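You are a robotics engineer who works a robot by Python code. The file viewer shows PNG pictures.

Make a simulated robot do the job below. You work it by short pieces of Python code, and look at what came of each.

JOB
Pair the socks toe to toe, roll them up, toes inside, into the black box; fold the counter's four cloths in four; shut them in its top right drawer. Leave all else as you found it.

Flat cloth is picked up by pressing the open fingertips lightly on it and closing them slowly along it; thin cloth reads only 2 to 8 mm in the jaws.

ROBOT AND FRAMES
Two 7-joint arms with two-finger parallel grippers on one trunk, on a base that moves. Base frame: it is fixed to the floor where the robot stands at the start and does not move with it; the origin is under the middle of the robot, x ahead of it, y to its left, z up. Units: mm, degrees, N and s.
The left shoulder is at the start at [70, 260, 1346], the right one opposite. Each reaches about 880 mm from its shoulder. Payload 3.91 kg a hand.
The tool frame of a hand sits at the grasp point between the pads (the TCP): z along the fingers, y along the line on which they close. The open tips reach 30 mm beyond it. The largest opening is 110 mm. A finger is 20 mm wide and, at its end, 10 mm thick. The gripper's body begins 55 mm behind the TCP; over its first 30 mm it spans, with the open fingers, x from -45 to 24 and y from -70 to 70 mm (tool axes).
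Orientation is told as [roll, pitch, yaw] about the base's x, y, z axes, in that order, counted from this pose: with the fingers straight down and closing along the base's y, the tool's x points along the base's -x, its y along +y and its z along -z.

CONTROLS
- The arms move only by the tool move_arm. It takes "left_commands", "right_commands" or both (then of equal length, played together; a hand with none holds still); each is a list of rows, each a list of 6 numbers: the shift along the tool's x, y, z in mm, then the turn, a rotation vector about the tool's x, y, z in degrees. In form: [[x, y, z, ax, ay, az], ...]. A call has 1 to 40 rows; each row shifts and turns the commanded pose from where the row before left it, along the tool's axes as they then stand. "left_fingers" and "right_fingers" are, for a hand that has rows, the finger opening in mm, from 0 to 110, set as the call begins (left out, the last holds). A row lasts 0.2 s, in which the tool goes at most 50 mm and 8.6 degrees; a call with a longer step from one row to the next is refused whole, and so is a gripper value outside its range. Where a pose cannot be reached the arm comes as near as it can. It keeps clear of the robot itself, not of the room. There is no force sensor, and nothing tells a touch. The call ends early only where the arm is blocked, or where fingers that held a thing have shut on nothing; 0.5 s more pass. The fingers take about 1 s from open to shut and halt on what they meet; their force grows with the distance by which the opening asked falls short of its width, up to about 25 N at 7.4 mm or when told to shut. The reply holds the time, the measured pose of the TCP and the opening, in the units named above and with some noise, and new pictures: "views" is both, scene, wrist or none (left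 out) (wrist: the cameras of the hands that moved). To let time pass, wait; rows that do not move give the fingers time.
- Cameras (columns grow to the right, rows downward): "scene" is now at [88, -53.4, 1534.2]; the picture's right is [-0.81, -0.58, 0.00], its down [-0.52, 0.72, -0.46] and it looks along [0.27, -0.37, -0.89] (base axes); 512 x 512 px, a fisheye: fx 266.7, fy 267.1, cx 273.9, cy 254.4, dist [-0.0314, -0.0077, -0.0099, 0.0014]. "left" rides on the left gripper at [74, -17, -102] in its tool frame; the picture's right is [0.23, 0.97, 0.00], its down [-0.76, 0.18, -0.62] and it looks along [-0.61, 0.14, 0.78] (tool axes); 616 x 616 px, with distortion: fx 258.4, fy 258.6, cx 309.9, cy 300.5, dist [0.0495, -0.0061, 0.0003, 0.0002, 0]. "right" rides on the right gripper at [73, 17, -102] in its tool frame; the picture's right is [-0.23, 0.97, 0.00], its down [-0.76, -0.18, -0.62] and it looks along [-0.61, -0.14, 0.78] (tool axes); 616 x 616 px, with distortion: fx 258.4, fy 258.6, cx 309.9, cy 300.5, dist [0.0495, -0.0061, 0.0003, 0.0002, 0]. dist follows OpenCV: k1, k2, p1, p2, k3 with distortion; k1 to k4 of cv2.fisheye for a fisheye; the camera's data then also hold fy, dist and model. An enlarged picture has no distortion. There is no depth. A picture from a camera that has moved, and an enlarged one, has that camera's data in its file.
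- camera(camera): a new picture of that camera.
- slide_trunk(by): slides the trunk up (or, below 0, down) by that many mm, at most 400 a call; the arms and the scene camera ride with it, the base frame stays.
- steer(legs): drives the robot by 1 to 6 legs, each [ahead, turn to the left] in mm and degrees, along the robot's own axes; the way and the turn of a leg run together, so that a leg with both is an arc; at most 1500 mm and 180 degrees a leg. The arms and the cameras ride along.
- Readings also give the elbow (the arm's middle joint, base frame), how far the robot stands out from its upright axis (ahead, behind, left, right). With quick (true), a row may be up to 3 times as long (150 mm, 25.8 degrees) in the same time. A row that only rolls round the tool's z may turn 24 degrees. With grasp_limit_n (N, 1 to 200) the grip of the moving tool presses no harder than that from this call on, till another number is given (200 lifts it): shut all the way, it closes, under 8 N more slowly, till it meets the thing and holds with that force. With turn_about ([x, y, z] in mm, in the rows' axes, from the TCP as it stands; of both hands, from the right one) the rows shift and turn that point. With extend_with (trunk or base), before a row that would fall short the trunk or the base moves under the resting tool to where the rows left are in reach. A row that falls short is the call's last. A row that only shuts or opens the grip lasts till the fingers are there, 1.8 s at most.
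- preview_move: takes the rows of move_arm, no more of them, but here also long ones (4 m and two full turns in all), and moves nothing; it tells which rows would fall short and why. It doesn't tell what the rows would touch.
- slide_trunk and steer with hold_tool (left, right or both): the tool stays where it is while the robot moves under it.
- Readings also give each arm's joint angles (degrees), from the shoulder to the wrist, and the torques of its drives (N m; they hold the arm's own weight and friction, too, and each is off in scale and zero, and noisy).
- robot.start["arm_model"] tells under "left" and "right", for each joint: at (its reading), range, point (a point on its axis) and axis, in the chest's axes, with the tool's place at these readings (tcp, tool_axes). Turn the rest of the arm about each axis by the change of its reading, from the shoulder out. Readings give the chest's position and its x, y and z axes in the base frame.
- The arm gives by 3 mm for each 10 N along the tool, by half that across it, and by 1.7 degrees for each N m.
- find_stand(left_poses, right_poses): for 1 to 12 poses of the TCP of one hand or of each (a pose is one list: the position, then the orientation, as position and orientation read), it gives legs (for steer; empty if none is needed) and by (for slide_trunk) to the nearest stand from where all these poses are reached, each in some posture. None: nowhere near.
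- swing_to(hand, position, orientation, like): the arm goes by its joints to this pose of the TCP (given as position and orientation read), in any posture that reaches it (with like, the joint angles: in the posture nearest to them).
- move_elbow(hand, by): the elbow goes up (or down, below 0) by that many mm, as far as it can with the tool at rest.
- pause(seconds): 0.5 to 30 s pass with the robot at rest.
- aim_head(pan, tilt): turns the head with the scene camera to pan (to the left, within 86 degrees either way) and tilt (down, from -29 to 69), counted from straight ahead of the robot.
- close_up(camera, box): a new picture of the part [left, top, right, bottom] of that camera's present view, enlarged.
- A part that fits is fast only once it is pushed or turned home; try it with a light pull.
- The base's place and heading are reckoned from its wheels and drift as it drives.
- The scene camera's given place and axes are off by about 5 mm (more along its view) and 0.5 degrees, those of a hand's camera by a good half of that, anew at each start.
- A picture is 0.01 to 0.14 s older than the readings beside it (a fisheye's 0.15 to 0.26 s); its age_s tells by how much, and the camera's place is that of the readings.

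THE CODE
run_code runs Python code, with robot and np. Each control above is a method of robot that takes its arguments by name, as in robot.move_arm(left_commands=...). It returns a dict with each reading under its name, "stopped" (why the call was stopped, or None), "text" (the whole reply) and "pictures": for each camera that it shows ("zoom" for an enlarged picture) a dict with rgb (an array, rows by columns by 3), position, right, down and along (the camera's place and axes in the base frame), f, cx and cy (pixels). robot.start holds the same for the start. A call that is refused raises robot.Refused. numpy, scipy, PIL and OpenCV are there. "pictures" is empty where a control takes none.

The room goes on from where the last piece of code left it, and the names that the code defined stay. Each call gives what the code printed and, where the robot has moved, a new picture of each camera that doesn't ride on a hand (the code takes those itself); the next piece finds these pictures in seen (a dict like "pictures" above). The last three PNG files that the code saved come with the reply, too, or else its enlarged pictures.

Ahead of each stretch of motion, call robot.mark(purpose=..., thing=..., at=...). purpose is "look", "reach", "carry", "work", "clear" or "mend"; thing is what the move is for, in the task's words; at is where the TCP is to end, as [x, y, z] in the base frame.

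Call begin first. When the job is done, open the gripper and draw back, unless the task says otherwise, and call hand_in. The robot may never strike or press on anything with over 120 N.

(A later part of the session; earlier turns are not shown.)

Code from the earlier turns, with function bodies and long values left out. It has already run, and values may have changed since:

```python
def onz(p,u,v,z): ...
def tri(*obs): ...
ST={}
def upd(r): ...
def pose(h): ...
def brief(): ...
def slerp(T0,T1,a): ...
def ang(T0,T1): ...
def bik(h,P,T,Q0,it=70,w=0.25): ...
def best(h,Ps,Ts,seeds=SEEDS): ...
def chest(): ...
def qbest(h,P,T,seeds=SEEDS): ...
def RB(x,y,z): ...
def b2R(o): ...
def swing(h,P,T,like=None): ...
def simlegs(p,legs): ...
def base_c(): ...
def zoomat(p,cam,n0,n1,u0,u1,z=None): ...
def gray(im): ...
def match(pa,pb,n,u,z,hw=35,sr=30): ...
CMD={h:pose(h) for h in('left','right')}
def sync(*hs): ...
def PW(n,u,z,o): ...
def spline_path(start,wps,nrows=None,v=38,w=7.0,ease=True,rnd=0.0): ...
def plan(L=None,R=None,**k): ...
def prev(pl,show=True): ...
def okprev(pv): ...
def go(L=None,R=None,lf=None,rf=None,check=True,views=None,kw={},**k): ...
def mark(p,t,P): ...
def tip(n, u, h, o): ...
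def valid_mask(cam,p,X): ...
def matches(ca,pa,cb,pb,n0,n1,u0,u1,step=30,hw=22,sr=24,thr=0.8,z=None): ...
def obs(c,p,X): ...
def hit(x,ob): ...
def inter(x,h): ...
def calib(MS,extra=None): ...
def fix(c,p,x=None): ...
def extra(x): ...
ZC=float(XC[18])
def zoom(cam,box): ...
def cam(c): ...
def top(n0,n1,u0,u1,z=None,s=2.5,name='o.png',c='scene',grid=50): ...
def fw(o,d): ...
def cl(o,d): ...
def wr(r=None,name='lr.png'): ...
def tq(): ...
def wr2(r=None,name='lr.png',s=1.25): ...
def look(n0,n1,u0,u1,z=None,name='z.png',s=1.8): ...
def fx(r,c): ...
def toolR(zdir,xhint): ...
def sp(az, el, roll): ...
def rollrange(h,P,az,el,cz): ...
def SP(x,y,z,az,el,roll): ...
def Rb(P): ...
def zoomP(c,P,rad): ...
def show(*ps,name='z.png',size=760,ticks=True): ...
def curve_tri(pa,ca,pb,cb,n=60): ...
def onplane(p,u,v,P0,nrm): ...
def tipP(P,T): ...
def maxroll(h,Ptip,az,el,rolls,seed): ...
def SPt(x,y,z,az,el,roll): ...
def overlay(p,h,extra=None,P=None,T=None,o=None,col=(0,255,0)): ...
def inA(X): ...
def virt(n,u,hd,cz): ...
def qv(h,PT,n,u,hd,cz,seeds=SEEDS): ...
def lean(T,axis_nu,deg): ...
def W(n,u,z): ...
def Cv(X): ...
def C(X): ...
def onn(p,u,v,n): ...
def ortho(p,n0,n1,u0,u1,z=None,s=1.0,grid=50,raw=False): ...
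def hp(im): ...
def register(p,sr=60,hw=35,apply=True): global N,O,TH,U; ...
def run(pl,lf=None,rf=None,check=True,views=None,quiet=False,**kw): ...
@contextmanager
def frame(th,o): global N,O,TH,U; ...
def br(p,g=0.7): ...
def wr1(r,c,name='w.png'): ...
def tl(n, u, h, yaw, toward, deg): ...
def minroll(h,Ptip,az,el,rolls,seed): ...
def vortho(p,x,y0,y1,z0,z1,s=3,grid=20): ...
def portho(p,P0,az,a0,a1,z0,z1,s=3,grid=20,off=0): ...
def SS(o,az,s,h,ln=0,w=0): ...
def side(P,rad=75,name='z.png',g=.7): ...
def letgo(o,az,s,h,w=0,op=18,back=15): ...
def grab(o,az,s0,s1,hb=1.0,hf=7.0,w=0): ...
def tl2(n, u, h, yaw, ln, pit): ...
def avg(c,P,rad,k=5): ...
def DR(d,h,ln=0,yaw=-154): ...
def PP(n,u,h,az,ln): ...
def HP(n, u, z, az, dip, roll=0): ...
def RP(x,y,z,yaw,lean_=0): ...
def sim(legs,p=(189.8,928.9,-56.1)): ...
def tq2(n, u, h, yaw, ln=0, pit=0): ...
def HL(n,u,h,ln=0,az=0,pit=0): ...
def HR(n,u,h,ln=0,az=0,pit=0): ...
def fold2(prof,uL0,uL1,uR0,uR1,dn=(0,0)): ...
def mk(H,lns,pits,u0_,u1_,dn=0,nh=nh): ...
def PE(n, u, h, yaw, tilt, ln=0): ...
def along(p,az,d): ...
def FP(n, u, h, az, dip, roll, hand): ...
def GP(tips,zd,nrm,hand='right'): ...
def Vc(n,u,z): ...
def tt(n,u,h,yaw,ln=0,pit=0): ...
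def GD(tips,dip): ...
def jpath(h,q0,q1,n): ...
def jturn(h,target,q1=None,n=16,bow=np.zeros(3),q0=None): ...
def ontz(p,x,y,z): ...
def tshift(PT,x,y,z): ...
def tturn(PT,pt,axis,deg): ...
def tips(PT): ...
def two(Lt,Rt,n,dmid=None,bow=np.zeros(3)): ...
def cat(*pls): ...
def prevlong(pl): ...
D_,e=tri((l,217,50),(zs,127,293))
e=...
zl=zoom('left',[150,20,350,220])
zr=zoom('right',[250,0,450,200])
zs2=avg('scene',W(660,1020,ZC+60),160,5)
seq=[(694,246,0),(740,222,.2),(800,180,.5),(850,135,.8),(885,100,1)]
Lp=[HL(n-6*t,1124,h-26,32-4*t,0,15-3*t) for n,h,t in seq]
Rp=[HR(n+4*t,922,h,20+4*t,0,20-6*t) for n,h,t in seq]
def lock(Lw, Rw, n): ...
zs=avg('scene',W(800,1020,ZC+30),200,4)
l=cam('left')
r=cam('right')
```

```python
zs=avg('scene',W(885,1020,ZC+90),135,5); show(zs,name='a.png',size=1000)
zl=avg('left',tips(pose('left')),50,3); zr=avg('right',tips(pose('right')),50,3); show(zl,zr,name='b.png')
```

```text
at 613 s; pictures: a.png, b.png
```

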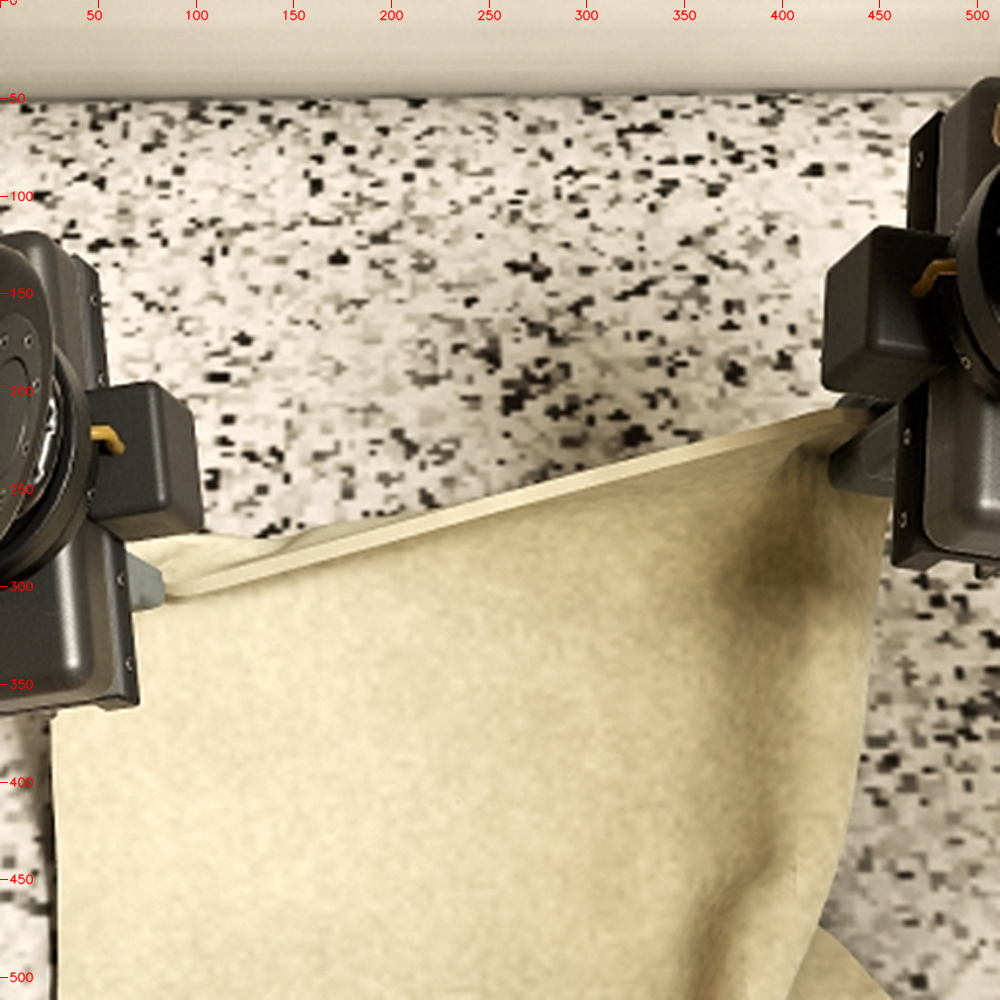

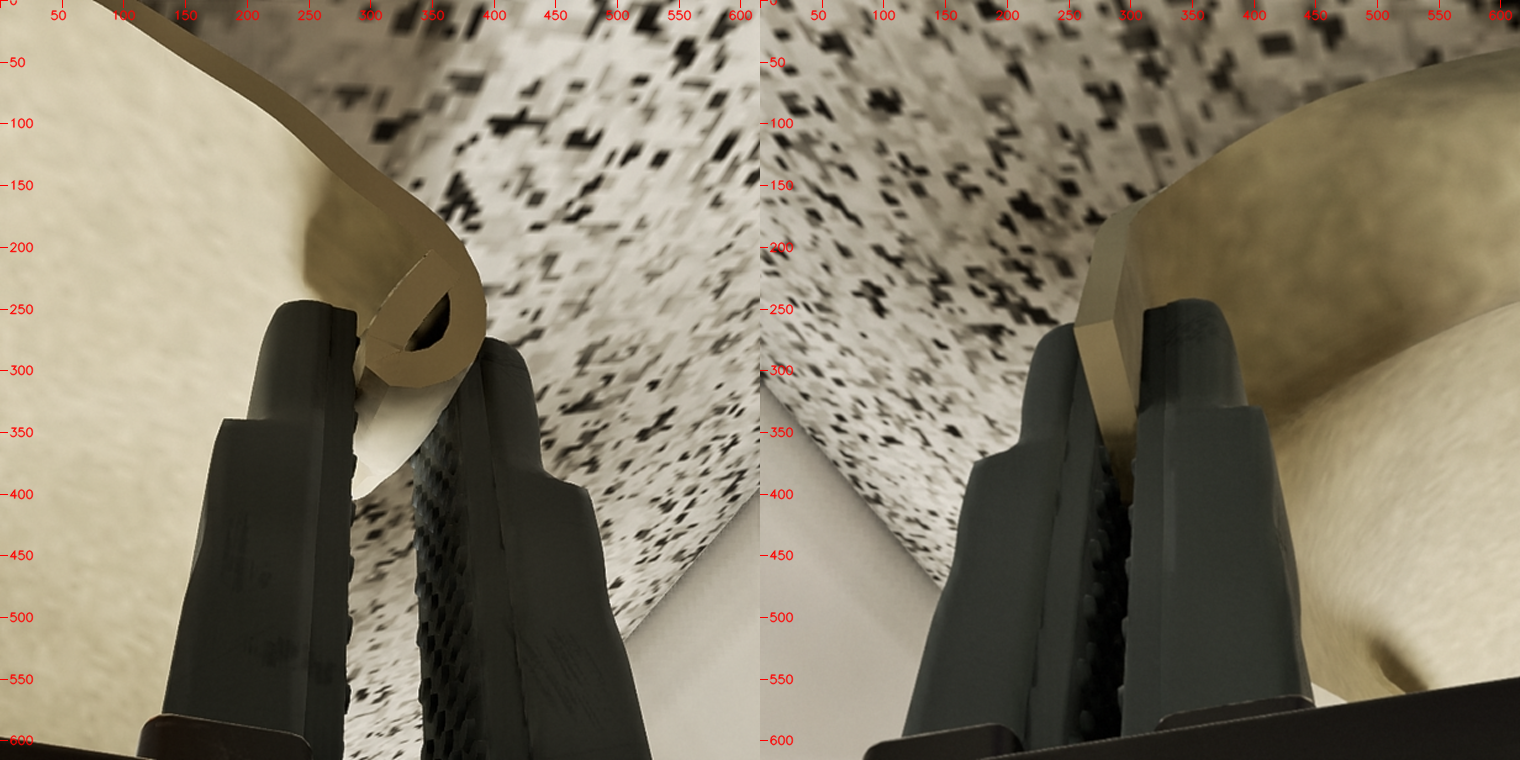

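```python
seq=[(835,150,.5),(780,205,1)]
Lp=[HL(n-6,1122,h-26,30,0,12) for n,h,t in seq]; Rp=[HR(n+4,918,h+4*t,22-4*t,0,14+10*t) for n,h,t in seq]
mark('mend','cream cloth, open the pleat',Rp[-1])
run(lock(Lp,Rp,9))
zs=avg('scene',W(760,1020,ZC+60),200,4); l=cam('left'); r=cam('right'); show(zs,name='a.png',size=900); show(l,r,name='b.png')
```

```text
left tips [ 773.  1122.2  182.2] err [-1.1  0.2  1.1] 0.2 open 10.4 q [ 16  -6 -17 105  -4 -90 -65]
  right tips [783.3 918.4 215.5] err [-0.8  0.5  2.4] 0.4 open 3.2 q [  88   31 -111  100  -39  -12   67]
at 616 s; pictures: scene, a.png, b.png
```

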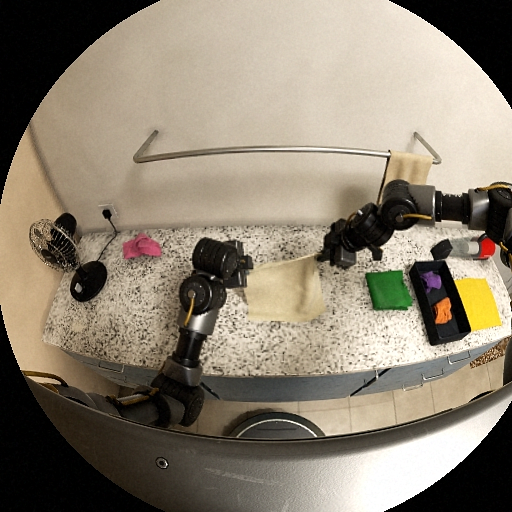

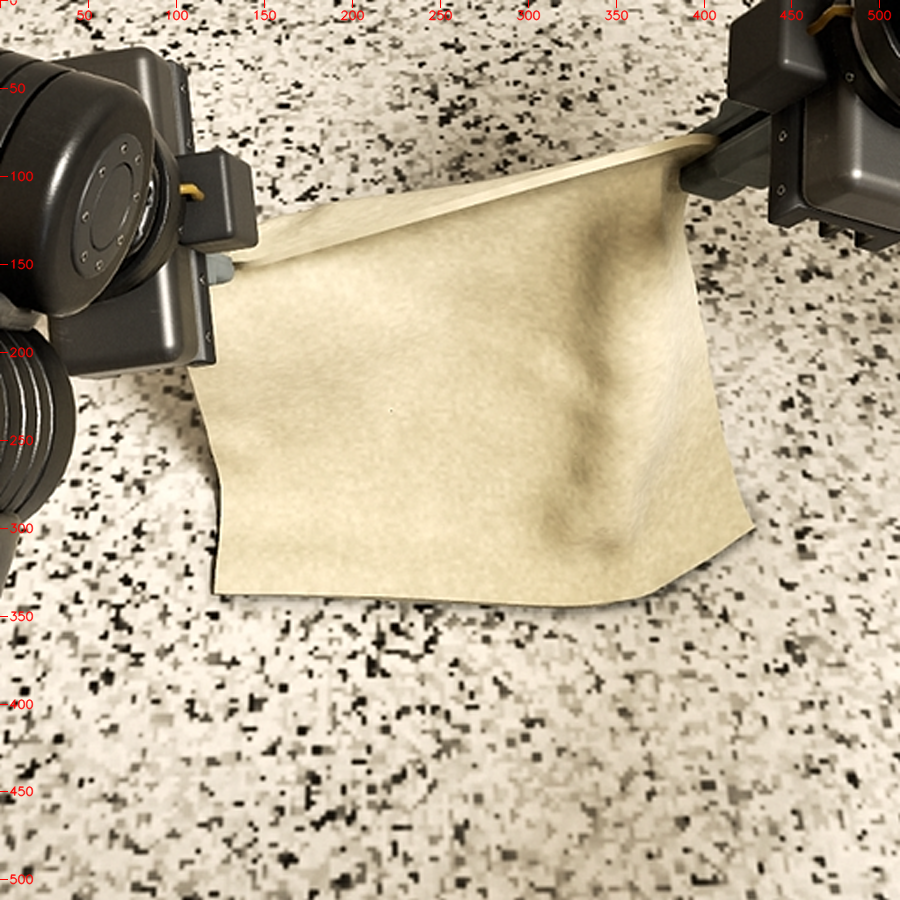

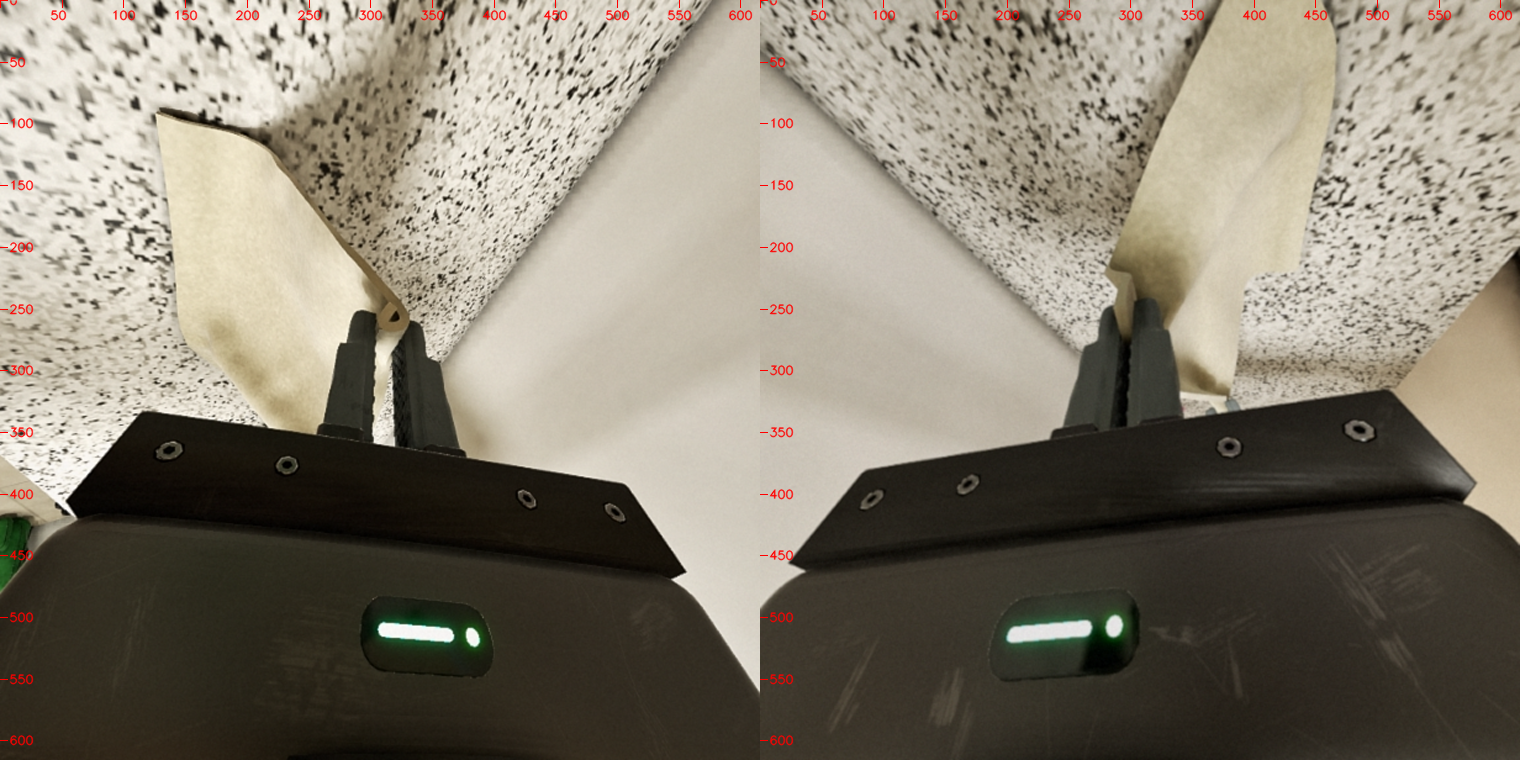

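```python
seq=[(835,197,0),(880,165,.5),(905,115,1)]
Lp=[HL(n-6,1122,h-24,30,0,12) for n,h,t in seq]; Rp=[HR(n+4,918,h+2,20+6*t,0,24-4*t) for n,h,t in seq]
mark('work','cream cloth, lay it',Rp[-1])
run(lock(Lp,Rp,11))
zs=top(660,1000,840,1190,z=ZC+4,s=2.5); l=cam('left'); r=cam('right'); show(l,r,name='b.png')
```

```text
left tips [ 899.4 1122.8   94.5] err [0.4 0.8 1.4] 0.2 open 10.4 q [ 31  -9 -10  64  -4 -64 -70]
  right tips [909.3 918.4 122.7] err [0.4 0.3 2.3] 0.3 open 3.2 q [  78   16 -115   61  -28   -4   52]
at 619 s; pictures: scene, o.png, b.png
```

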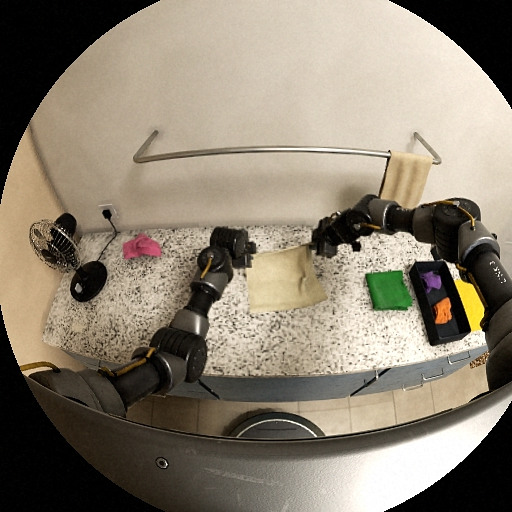

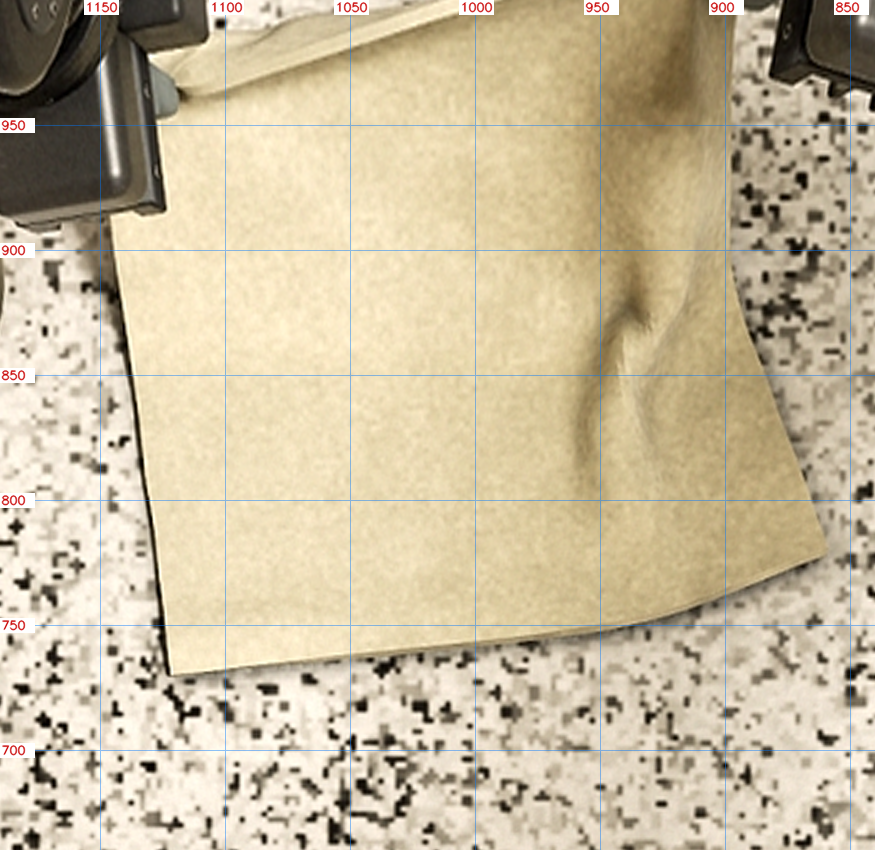

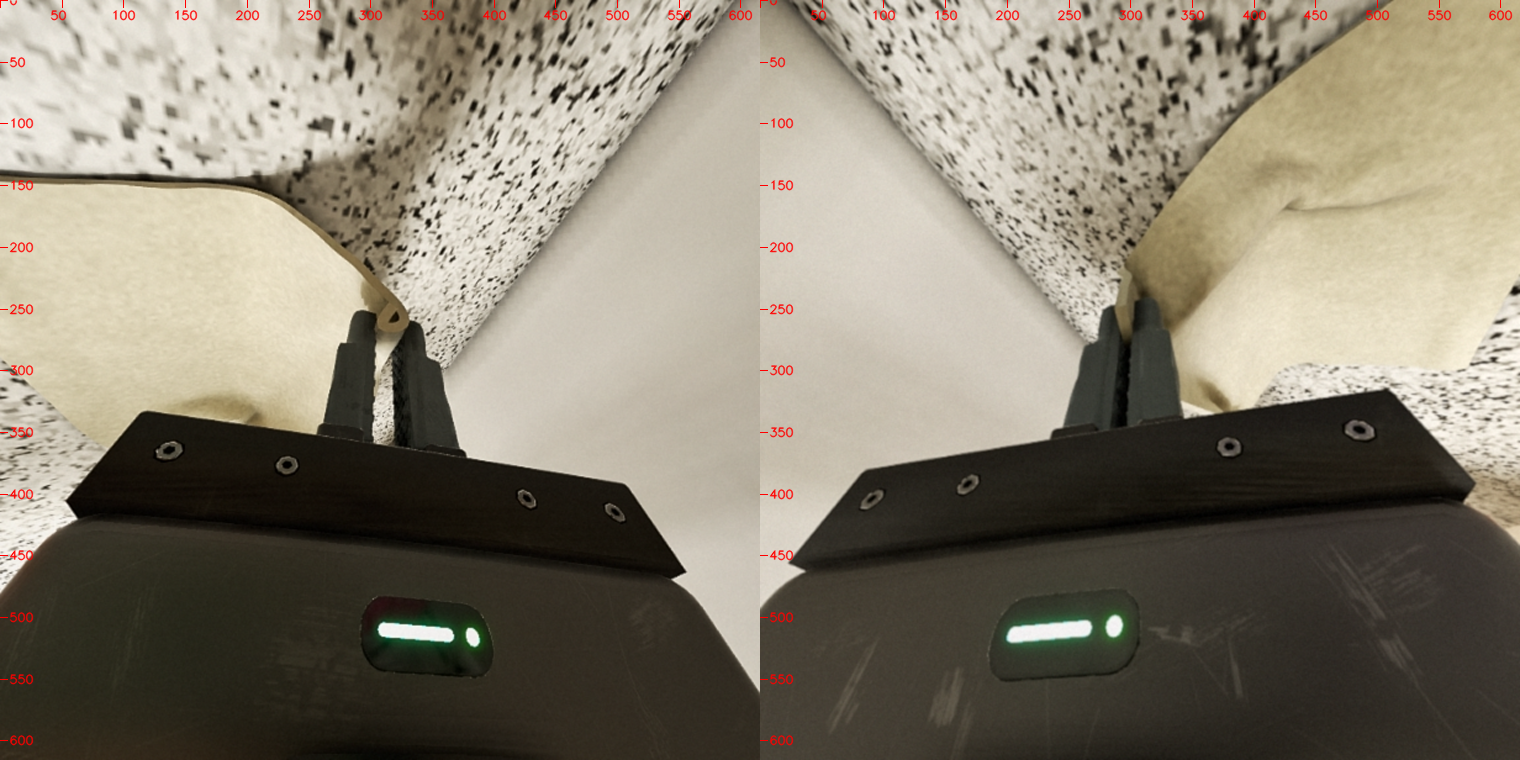

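```python
Lp=[HL(868,1117,92,30,3,12),HL(820,1110,72,28,6,11),HL(775,1103,34,24,7,10)]
Rp=[HR(888,911,108,28,3,19),HR(848,902,80,36,6,17),HR(808,893,32,45,7,15)]
mark('work','cream cloth, first fold',HR(797,891,16,48,7,15))
pl=lock(Lp,Rp,11); prev(pl)
run(pl)
zs=top(660,1000,840,1190,z=ZC+4,s=2.5); l=cam('left'); r=cam('right'); show(l,r,name='b.png')
```

```text
11 rows: every row is in reach
  left tips [ 775.4 1103.1   36.8] err [0.3 0.2 1. ] 0.4 open 10.4 q [ 16  -5 -25  80   9 -71 -63]
  right tips [808.5 893.1  36.9] err [ 0.5 -0.1  2.3] 0.3 open 3.2 q [  63   26 -123   82    7  -36   30]
at 622 s; pictures: scene, o.png, b.png
```

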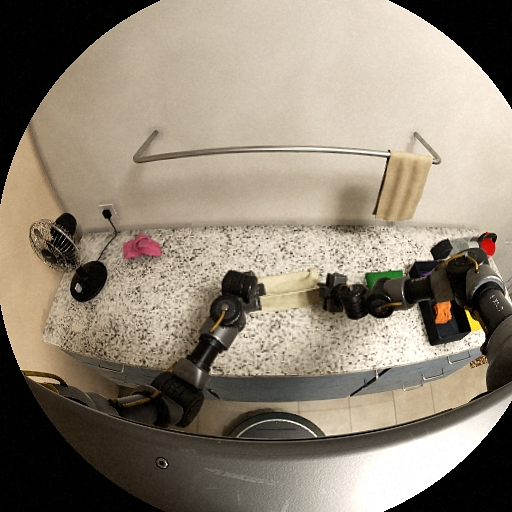

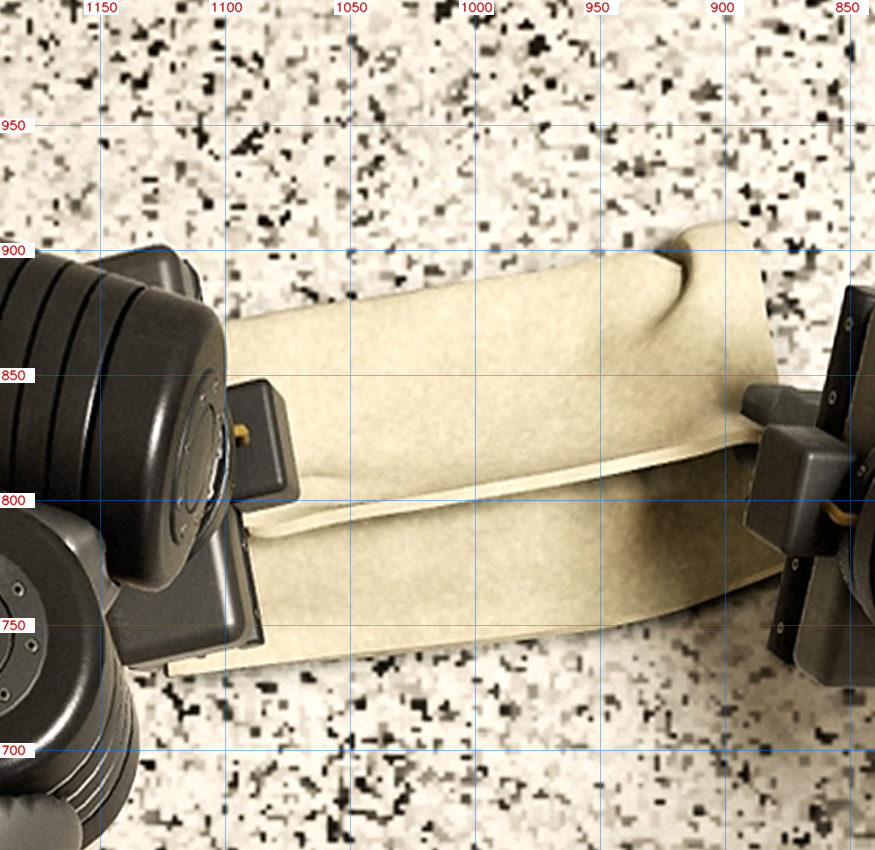

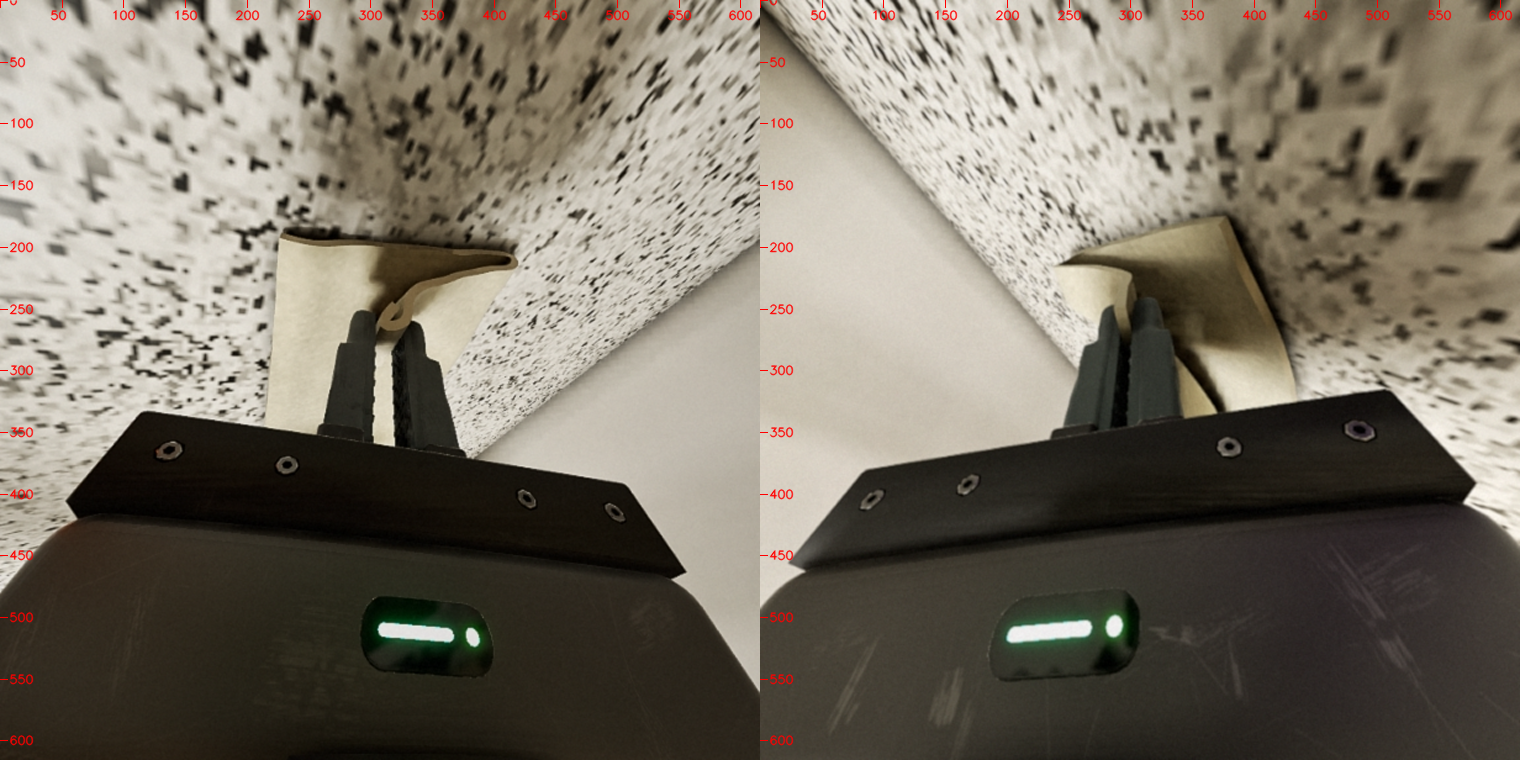

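```python
run(lock([HL(759,1101,27,24,7,10)],[HR(783,892,17,50,7,13)],4))
mark('clear','cream cloth',HR(750,875,70,40,7,20))
go(L=HL(759,1101,28,24,7,10),R=HR(783,892,21,50,7,13),nrows=3,lf=40,rf=16)
l=cam('left'); r=cam('right'); show(l,r,name='b.png')
```

```text
left tips [ 759.3 1100.9   29.1] err [0.2 0.  0.3] 0.4 open 10.4 q [ 14  -4 -27  82  10 -70 -63]
  right tips [782.7 892.8  21.3] err [-0.3  0.8  2. ] 0.2 open 3.2 q [  57   26 -124   83   20  -42   19]
  left tips [ 759.5 1100.5   30.9] err [ 0.4 -0.3  1.1] 0.4 open 39.6 q [ 14  -4 -27  82  10 -71 -63]
  right tips [782.9 892.4  25.6] err [-0.1  0.3  2.3] 0.2 open 16.0 q [  57   27 -124   84   20  -43   19]
at 624 s; pictures: scene, b.png
```

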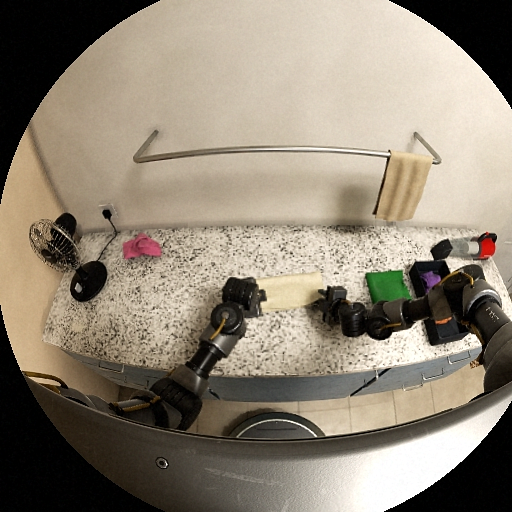

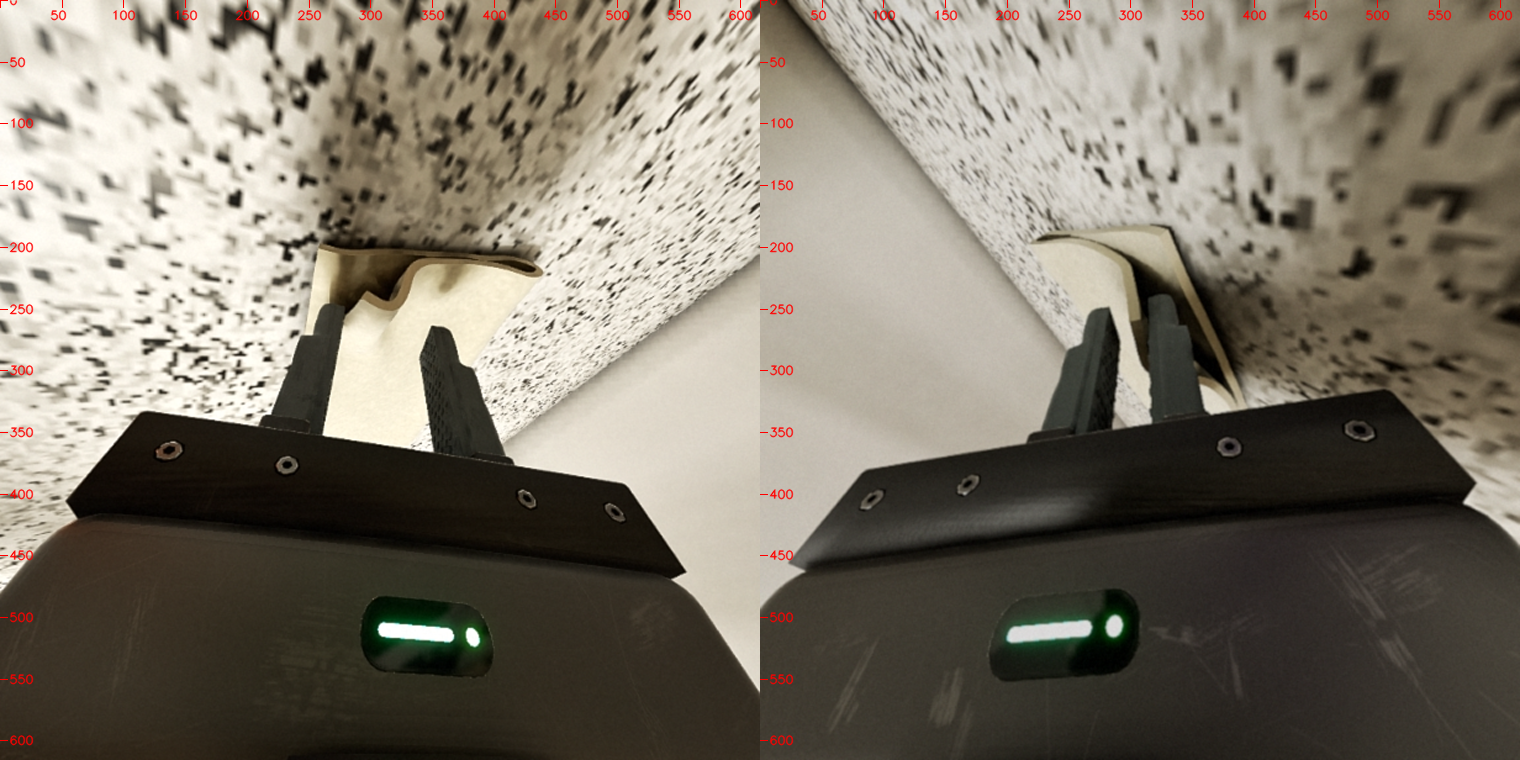

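```python
Rb=tshift(CMD['right'],0,0,-34)
pl=lock([HL(748,1108,50,24,7,12),HL(770,1250,150,26,0,15)],[Rb,HR(745,880,120,30,20,15)],11); prev(pl)
run(pl)
zs=top(660,1000,840,1190,z=ZC+8,s=2.5); zz=avg('scene',W(810,1000,ZC),170,4); show(zz,name='a.png',size=900)
```

```text
11 rows: every row is in reach
  left tips [ 769.7 1250.1  153.2] err [-0.5  0.1  0.5] 0.4 open 39.6 q [ 44  38 -51 101 -67 -42  36]
  right tips [744.8 881.4 124.6] err [-0.3  1.3  1.9] 0.3 open 16.0 q [  76   38 -114  102  -24  -24   33]
at 628 s; pictures: scene, o.png, a.png
```

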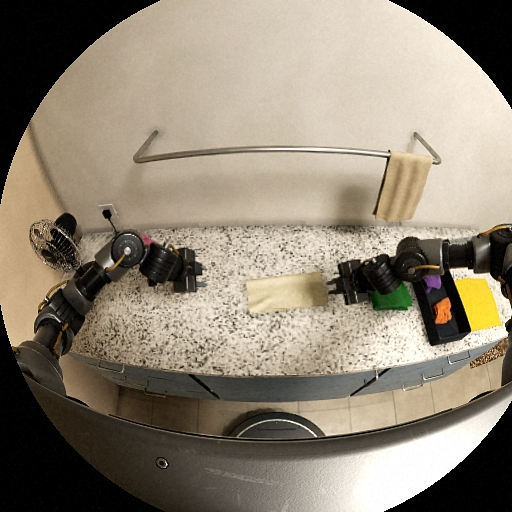

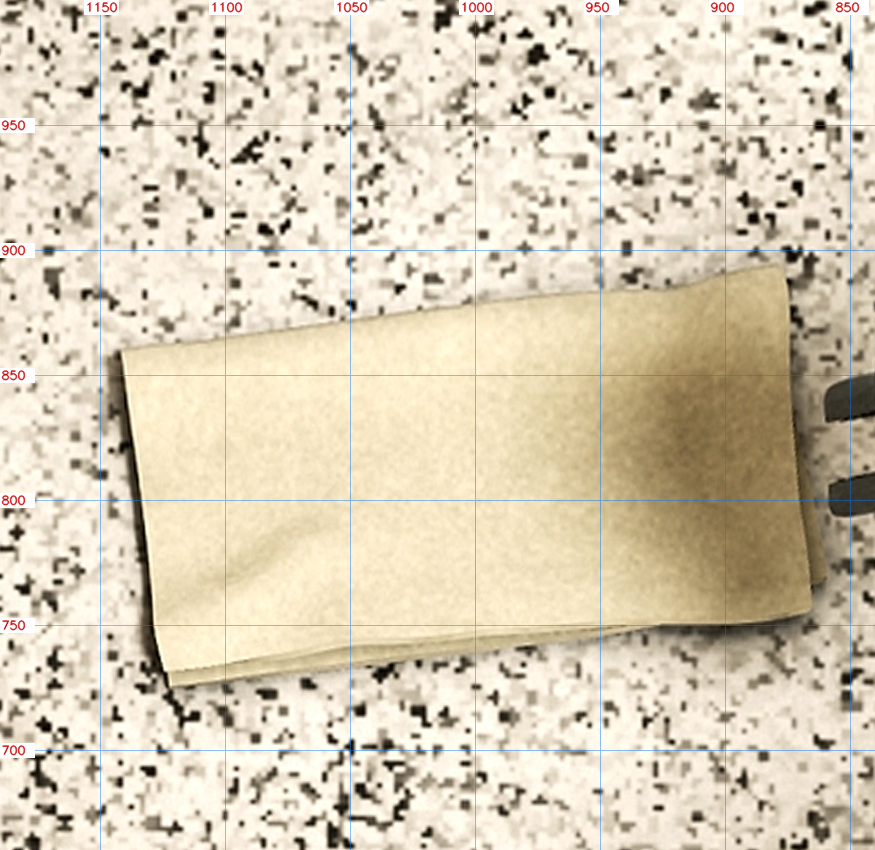

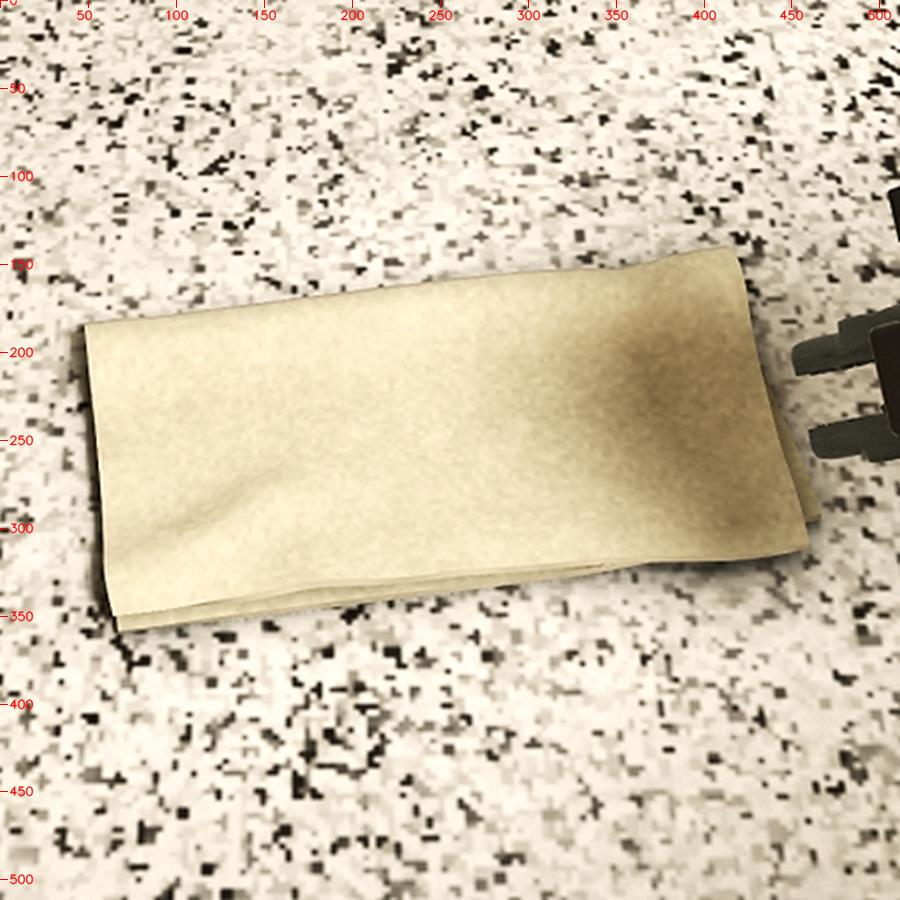

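```python
E=(793.5,1131.5); AZ=97; Rend=(825,869)
def HRa(d,h,ln,pit=0,E=None,az=None):
    E=E or globals()['E']; az=az or AZ
    n,u=along(E,az,-d); return HR(n,u,h,ln,az,pit)
for pit in (0,-5,-10):
    ap=[HRa(120,110,5,pit),HRa(25,45,-3,pit),HRa(19,4,-6,pit)]
    pl=plan(R=ap,v=40)
    fo=[HRa(38,3,-5,pit),HRa(75,55,5,pit),HRa(132,105,15,pit),HRa(180,60,35,pit),HRa(215,26,48,pit)]
    p=pl['right']+fo; print(pit); prev({'right':p})
```

```text
0
24 rows: right hand would fall short: row 16, 17, 18, 19, 20, 21, 24 (row 16: joint 2, 3 at its end (1 is at the shoulder); short by 26.0 mm and 2.0 degrees; the last pose is in reach with the trunk moved by -150.0 mm; with extend_with the robot looks for a place from which the rows are in reach)
-5
24 rows: right hand would fall short: row 16, 17, 18, 19, 20, 21, 24 (row 16: joint 2, 3 at its end (1 is at the shoulder); short by 6.0 mm and 0.0 degrees; the last pose is in reach with the trunk moved by -150.0 mm; with extend_with the robot looks for a place from which the rows are in reach)
-10
24 rows: right hand would fall short: row 17, 18, 19, 20, 21 (row 17: joint 2 at its end (1 is at the shoulder); short by 17.0 mm and 1.0 degrees; another posture of the arm reaches the last pose; with extend_with the robot looks for a place from which the rows are in reach)
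at 628 s; pictures: scene
```

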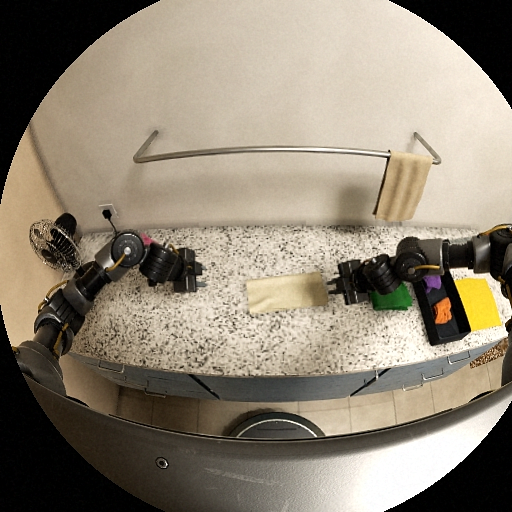

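```python
mark('reach','cream cloth, left end',HRa(19,1,-6))
upd(robot.slide_trunk(by=-125,hold_tool='both')); sync(); brief()
for pit in (0,-5,-10):
    ap=[HRa(120,110,5,pit),HRa(25,45,-3,pit),HRa(19,4,-6,pit)]
    pl=plan(R=ap,v=40)
    fo=[HRa(38,3,-5,pit),HRa(75,55,5,pit),HRa(132,105,15,pit),HRa(180,60,35,pit),HRa(215,26,48,pit)]
    p=pl['right']+fo; print(pit); prev({'right':p})
```

```text
t 630.8 stop None base [ 194.2 1039.7] -0.1 chest z 1298.2 out [600.0, 280.0, 560.0, 560.0]
left nuz [ 756.7 1257.2 1020.7] rpy [ 26.4 -15.1 -89.9] open 39.6 q [ 64.9  40.6 -59.2 111.9 -83.7 -30.6  62.6] elb [ 551.5 1525.4 1183. ]
right nuz [733.4 870.  990.7] rpy [-30.3 -15.1 110. ] open 16.0 q [  91.9   40.6 -112.2  114.8  -38.6  -21.4   48.3] elb [ 566.9  553.7 1297. ]
0
24 rows: right hand would fall short: row 17, 18, 19, 20 (row 17: joint 2 at its end (1 is at the shoulder); short by 20.0 mm and 1.0 degrees; another posture of the arm reaches the last pose; with extend_with the robot looks for a place from which the rows are in reach)
-5
24 rows: right hand would fall short: row 18, 19, 20 (row 18: joint 2 at its end (1 is at the shoulder); short by 23.0 mm and 2.0 degrees; another posture of the arm reaches the last pose; with extend_with the robot looks for a place from which the rows are in reach)
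-10
24 rows: right hand would fall short: row 19 (row 19: the arm would meet the robot's body; short by 16.0 mm and 1.0 degrees; another posture of the arm reaches the last pose; with extend_with the robot looks for a place from which the rows are in reach)
at 631 s; pictures: scene
```

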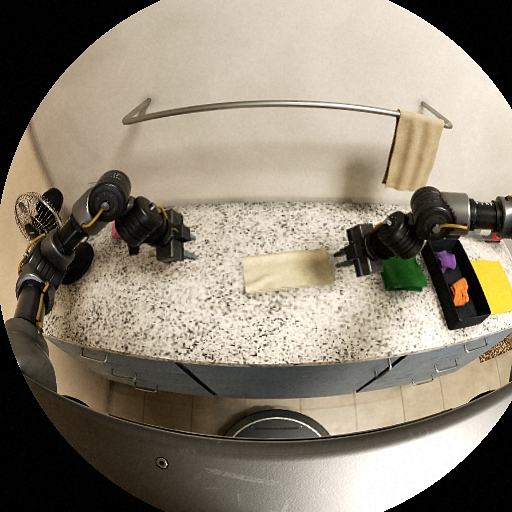

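```python
cz=ST['chest position'][2]
for pit in (0,-10,-20):
  for ln in (-6,0):
    PT=HRa(19,2,ln,pit)
    for flip in (0,1):
        p=(PT[0],PT[1]@np.diag([-1,-1,1.])) if flip else PT
        Q,mg=qv('right',[p],194,1040,0,cz); print(pit,ln,flip,Q[0].round(),mg.round())
for hd in (5,10):
    Q,mg=qv('right',[HRa(19,2,-6,0)],194,1040,hd,cz); print('hd',hd,Q[0].round(),mg.round())
# left hand doing it instead
for pit in (0,10):
  for flip in (0,1):
    ps=[HRa(19,2,-6,pit),HRa(132,105,15,pit),HRa(215,26,0,pit),HRa(215,26,20,pit),HRa(215,26,40,pit)]
    if flip: ps=[(a,b@np.diag([-1,-1,1.])) for a,b in ps]
    Q,mg=qv('left',ps,194,1040,0,cz); print('left',pit,flip,mg.round())
```

```text
0 -6 0 [ 53. -23. -24.  24.  40. -85. 172.] [-1.]
0 -6 1 [ 57. -23. -25.  23. -27. -85.  53.] [-1.]
0 0 0 [  60.  -23.  -23.   18.  -44.  -77. -114.] [0.]
0 0 1 [ 57. -22. -21.  24. -40. -81.  63.] [1.]
-10 -6 0 [ 57. -20. -41.  30. -58. -74. -89.] [3.]
-10 -6 1 [ 53. -20. -35.  37. -50. -81.  81.] [3.]
-10 0 0 [ 57. -17. -42.  34. -64. -67. -84.] [6.]
-10 0 1 [ 51. -17. -32.  40. -57. -78.  84.] [6.]
-20 -6 0 [ 52. -15. -50.  48. -61. -75. -77.] [8.]
-20 -6 1 [ 45. -15. -43.  56. -42. -84.  80.] [8.]
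-20 0 0 [ 59. -11. -65.  50. -68. -55. -61.] [12.]
-20 0 1 [ 43. -13. -39.  59. -48. -80.  82.] [10.]
hd 5 [ 60. -19. -26.  20. -55. -80. -99.] [4.]
hd 10 [ 61. -13. -28.  23. -73. -76. -80.] [10.]
left 0 0 [14. -1. -1. -1. -1.]
left 0 1 [11. -1. -1. -1. -1.]
left 10 0 [13. -1. -1. -1. -1.]
left 10 1 [ 9. -1. -1. -1. -1.]
at 631 s; pictures: none, as the robot has not moved
```

```python
mark('reach','cream cloth',HRa(150,4,0))
go(R=[HRa(185,75,8),HRa(152,30,0),HRa(150,4.2,0)],rf=90,v=32,w=7.5)
zz=avg('right',W(810,985,ZC),120,2); show(zz,name='a.png')
```

```text
right tips [810.6 982.8   6. ] err [-1.1  0.2  1.8] 0.3 open 90.4 q [  84   -8 -127   45  -59   20  -37]
at 634 s; pictures: scene, a.png
```

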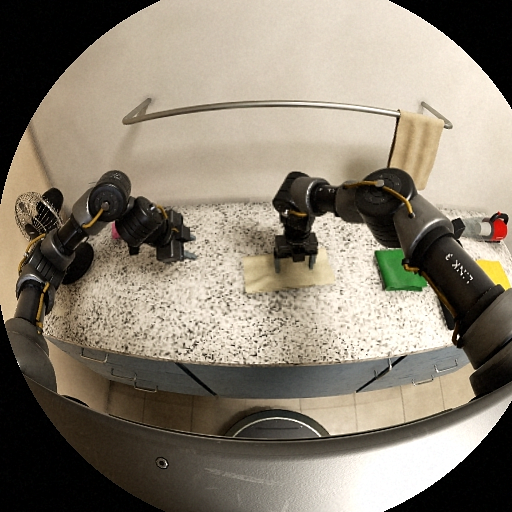

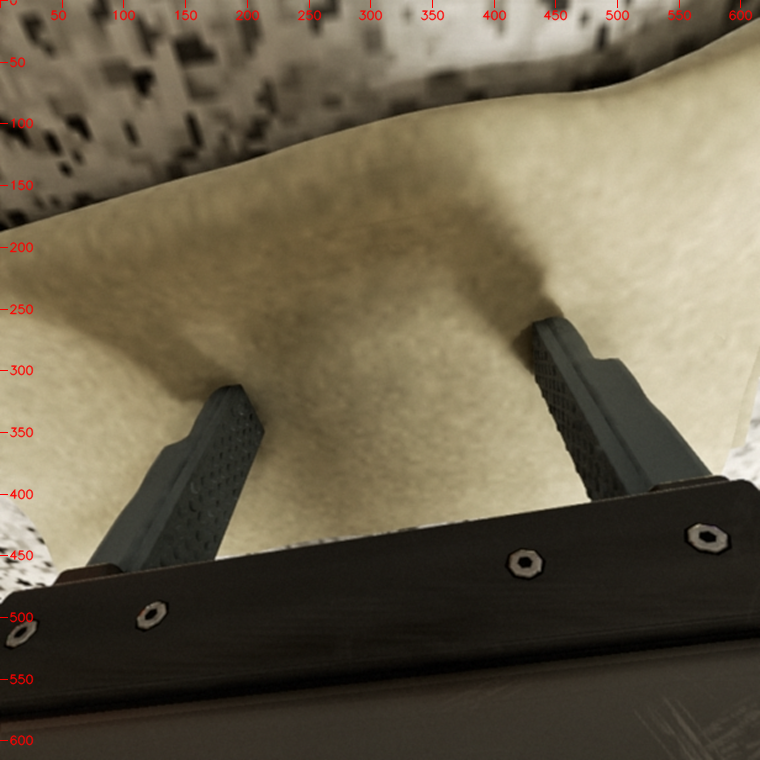

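```python
mark('carry','cream cloth',HR(810,850,4.2,0,93))
go(R=HR(811,940,4.2,0,96),nrows=4)
zs=top(660,1000,740,1190,z=ZC+8,s=2)
```

```text
right tips [810.7 942.1   6. ] err [-0.4  2.   1.8] 0.5 open 90.4 q [  85   -1 -125   53  -58   16  -37]
at 636 s; pictures: scene, o.png
```

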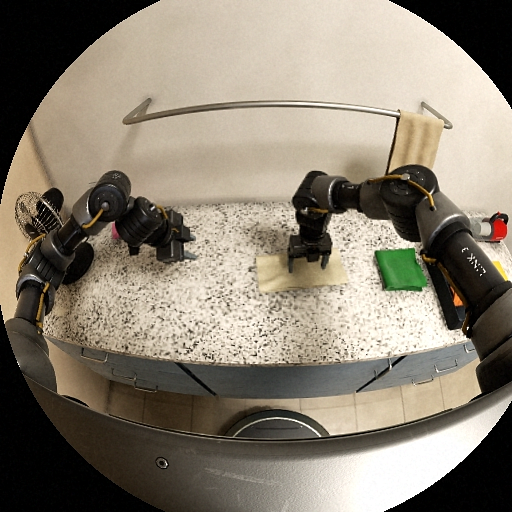

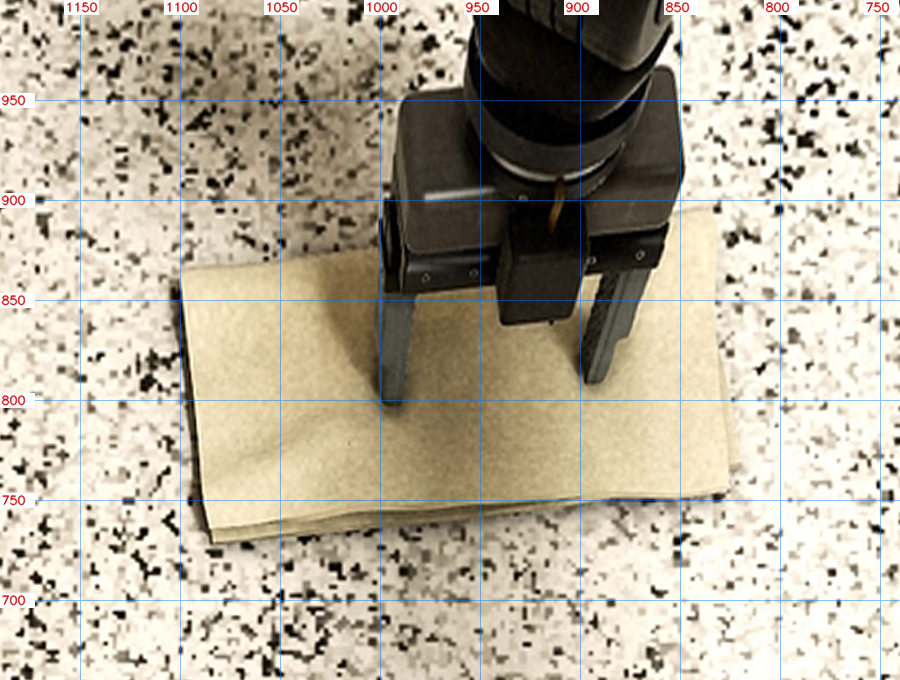

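```python
go(R=HR(808,860,4.2,0,90.5),nrows=5)
zs=top(660,1000,660,1110,z=ZC+8,s=2)
```

```text
right tips [807.7 861.6   6. ] err [-0.4  1.5  1.8] 0.2 open 90.4 q [  86   10 -123   62  -58   12  -35]
at 637 s; pictures: scene, o.png
```

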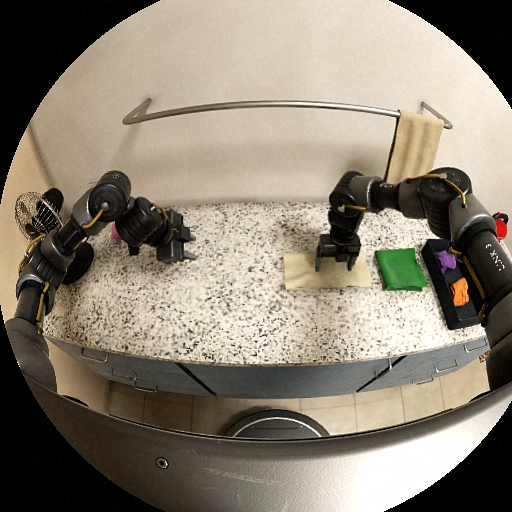

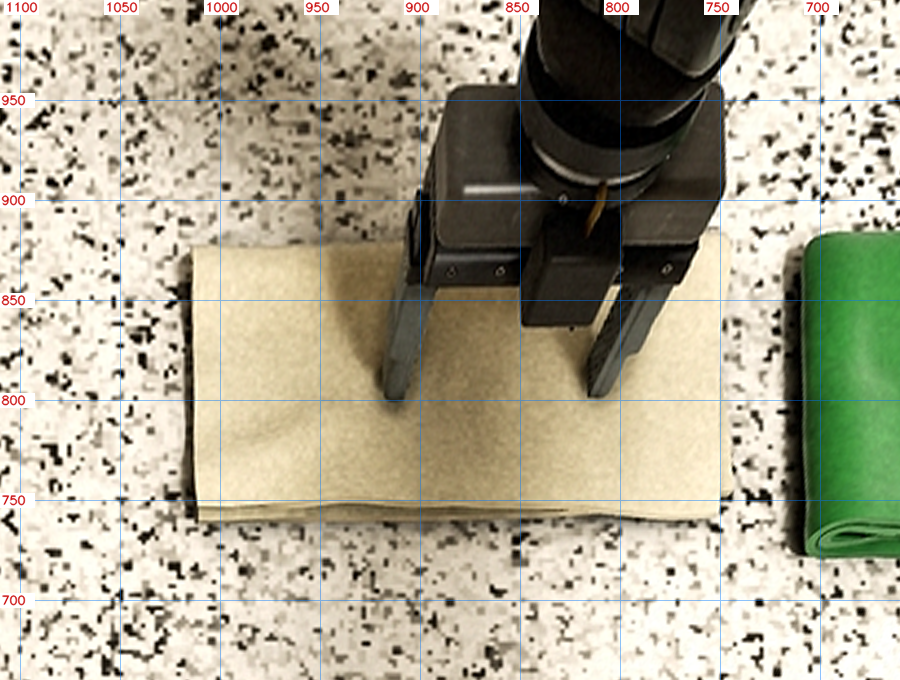

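```python
E=(808,1012.5); AZ=91
mark('reach','cream cloth, left end',HRa(19,1.5,-4.5))
go(R=[HRa(148,22,0),HRa(90,38,-1)],nrows=4)
go(R=[HRa(25,26,-4),HRa(19,12,-4.5),HRa(19,1.5,-4.5)],rf=54,nrows=7)
zr=avg('right',tips(pose('right')),70,3); zs=avg('scene',tips(pose('right')),80,3); show(zs,zr,name='a.png')
```

```text
right tips [808.8 922.1  37.4] err [-0.7 -0.4 -0.6] 0.4 open 90.4 q [  88    2 -121   59  -63   14  -32]
  right tips [807.5 992.4   2.9] err [-0.8 -1.   1.4] 0.3 open 54.4 q [  82  -15 -129   36  -64   21  -34]
at 641 s; pictures: scene, a.png
```

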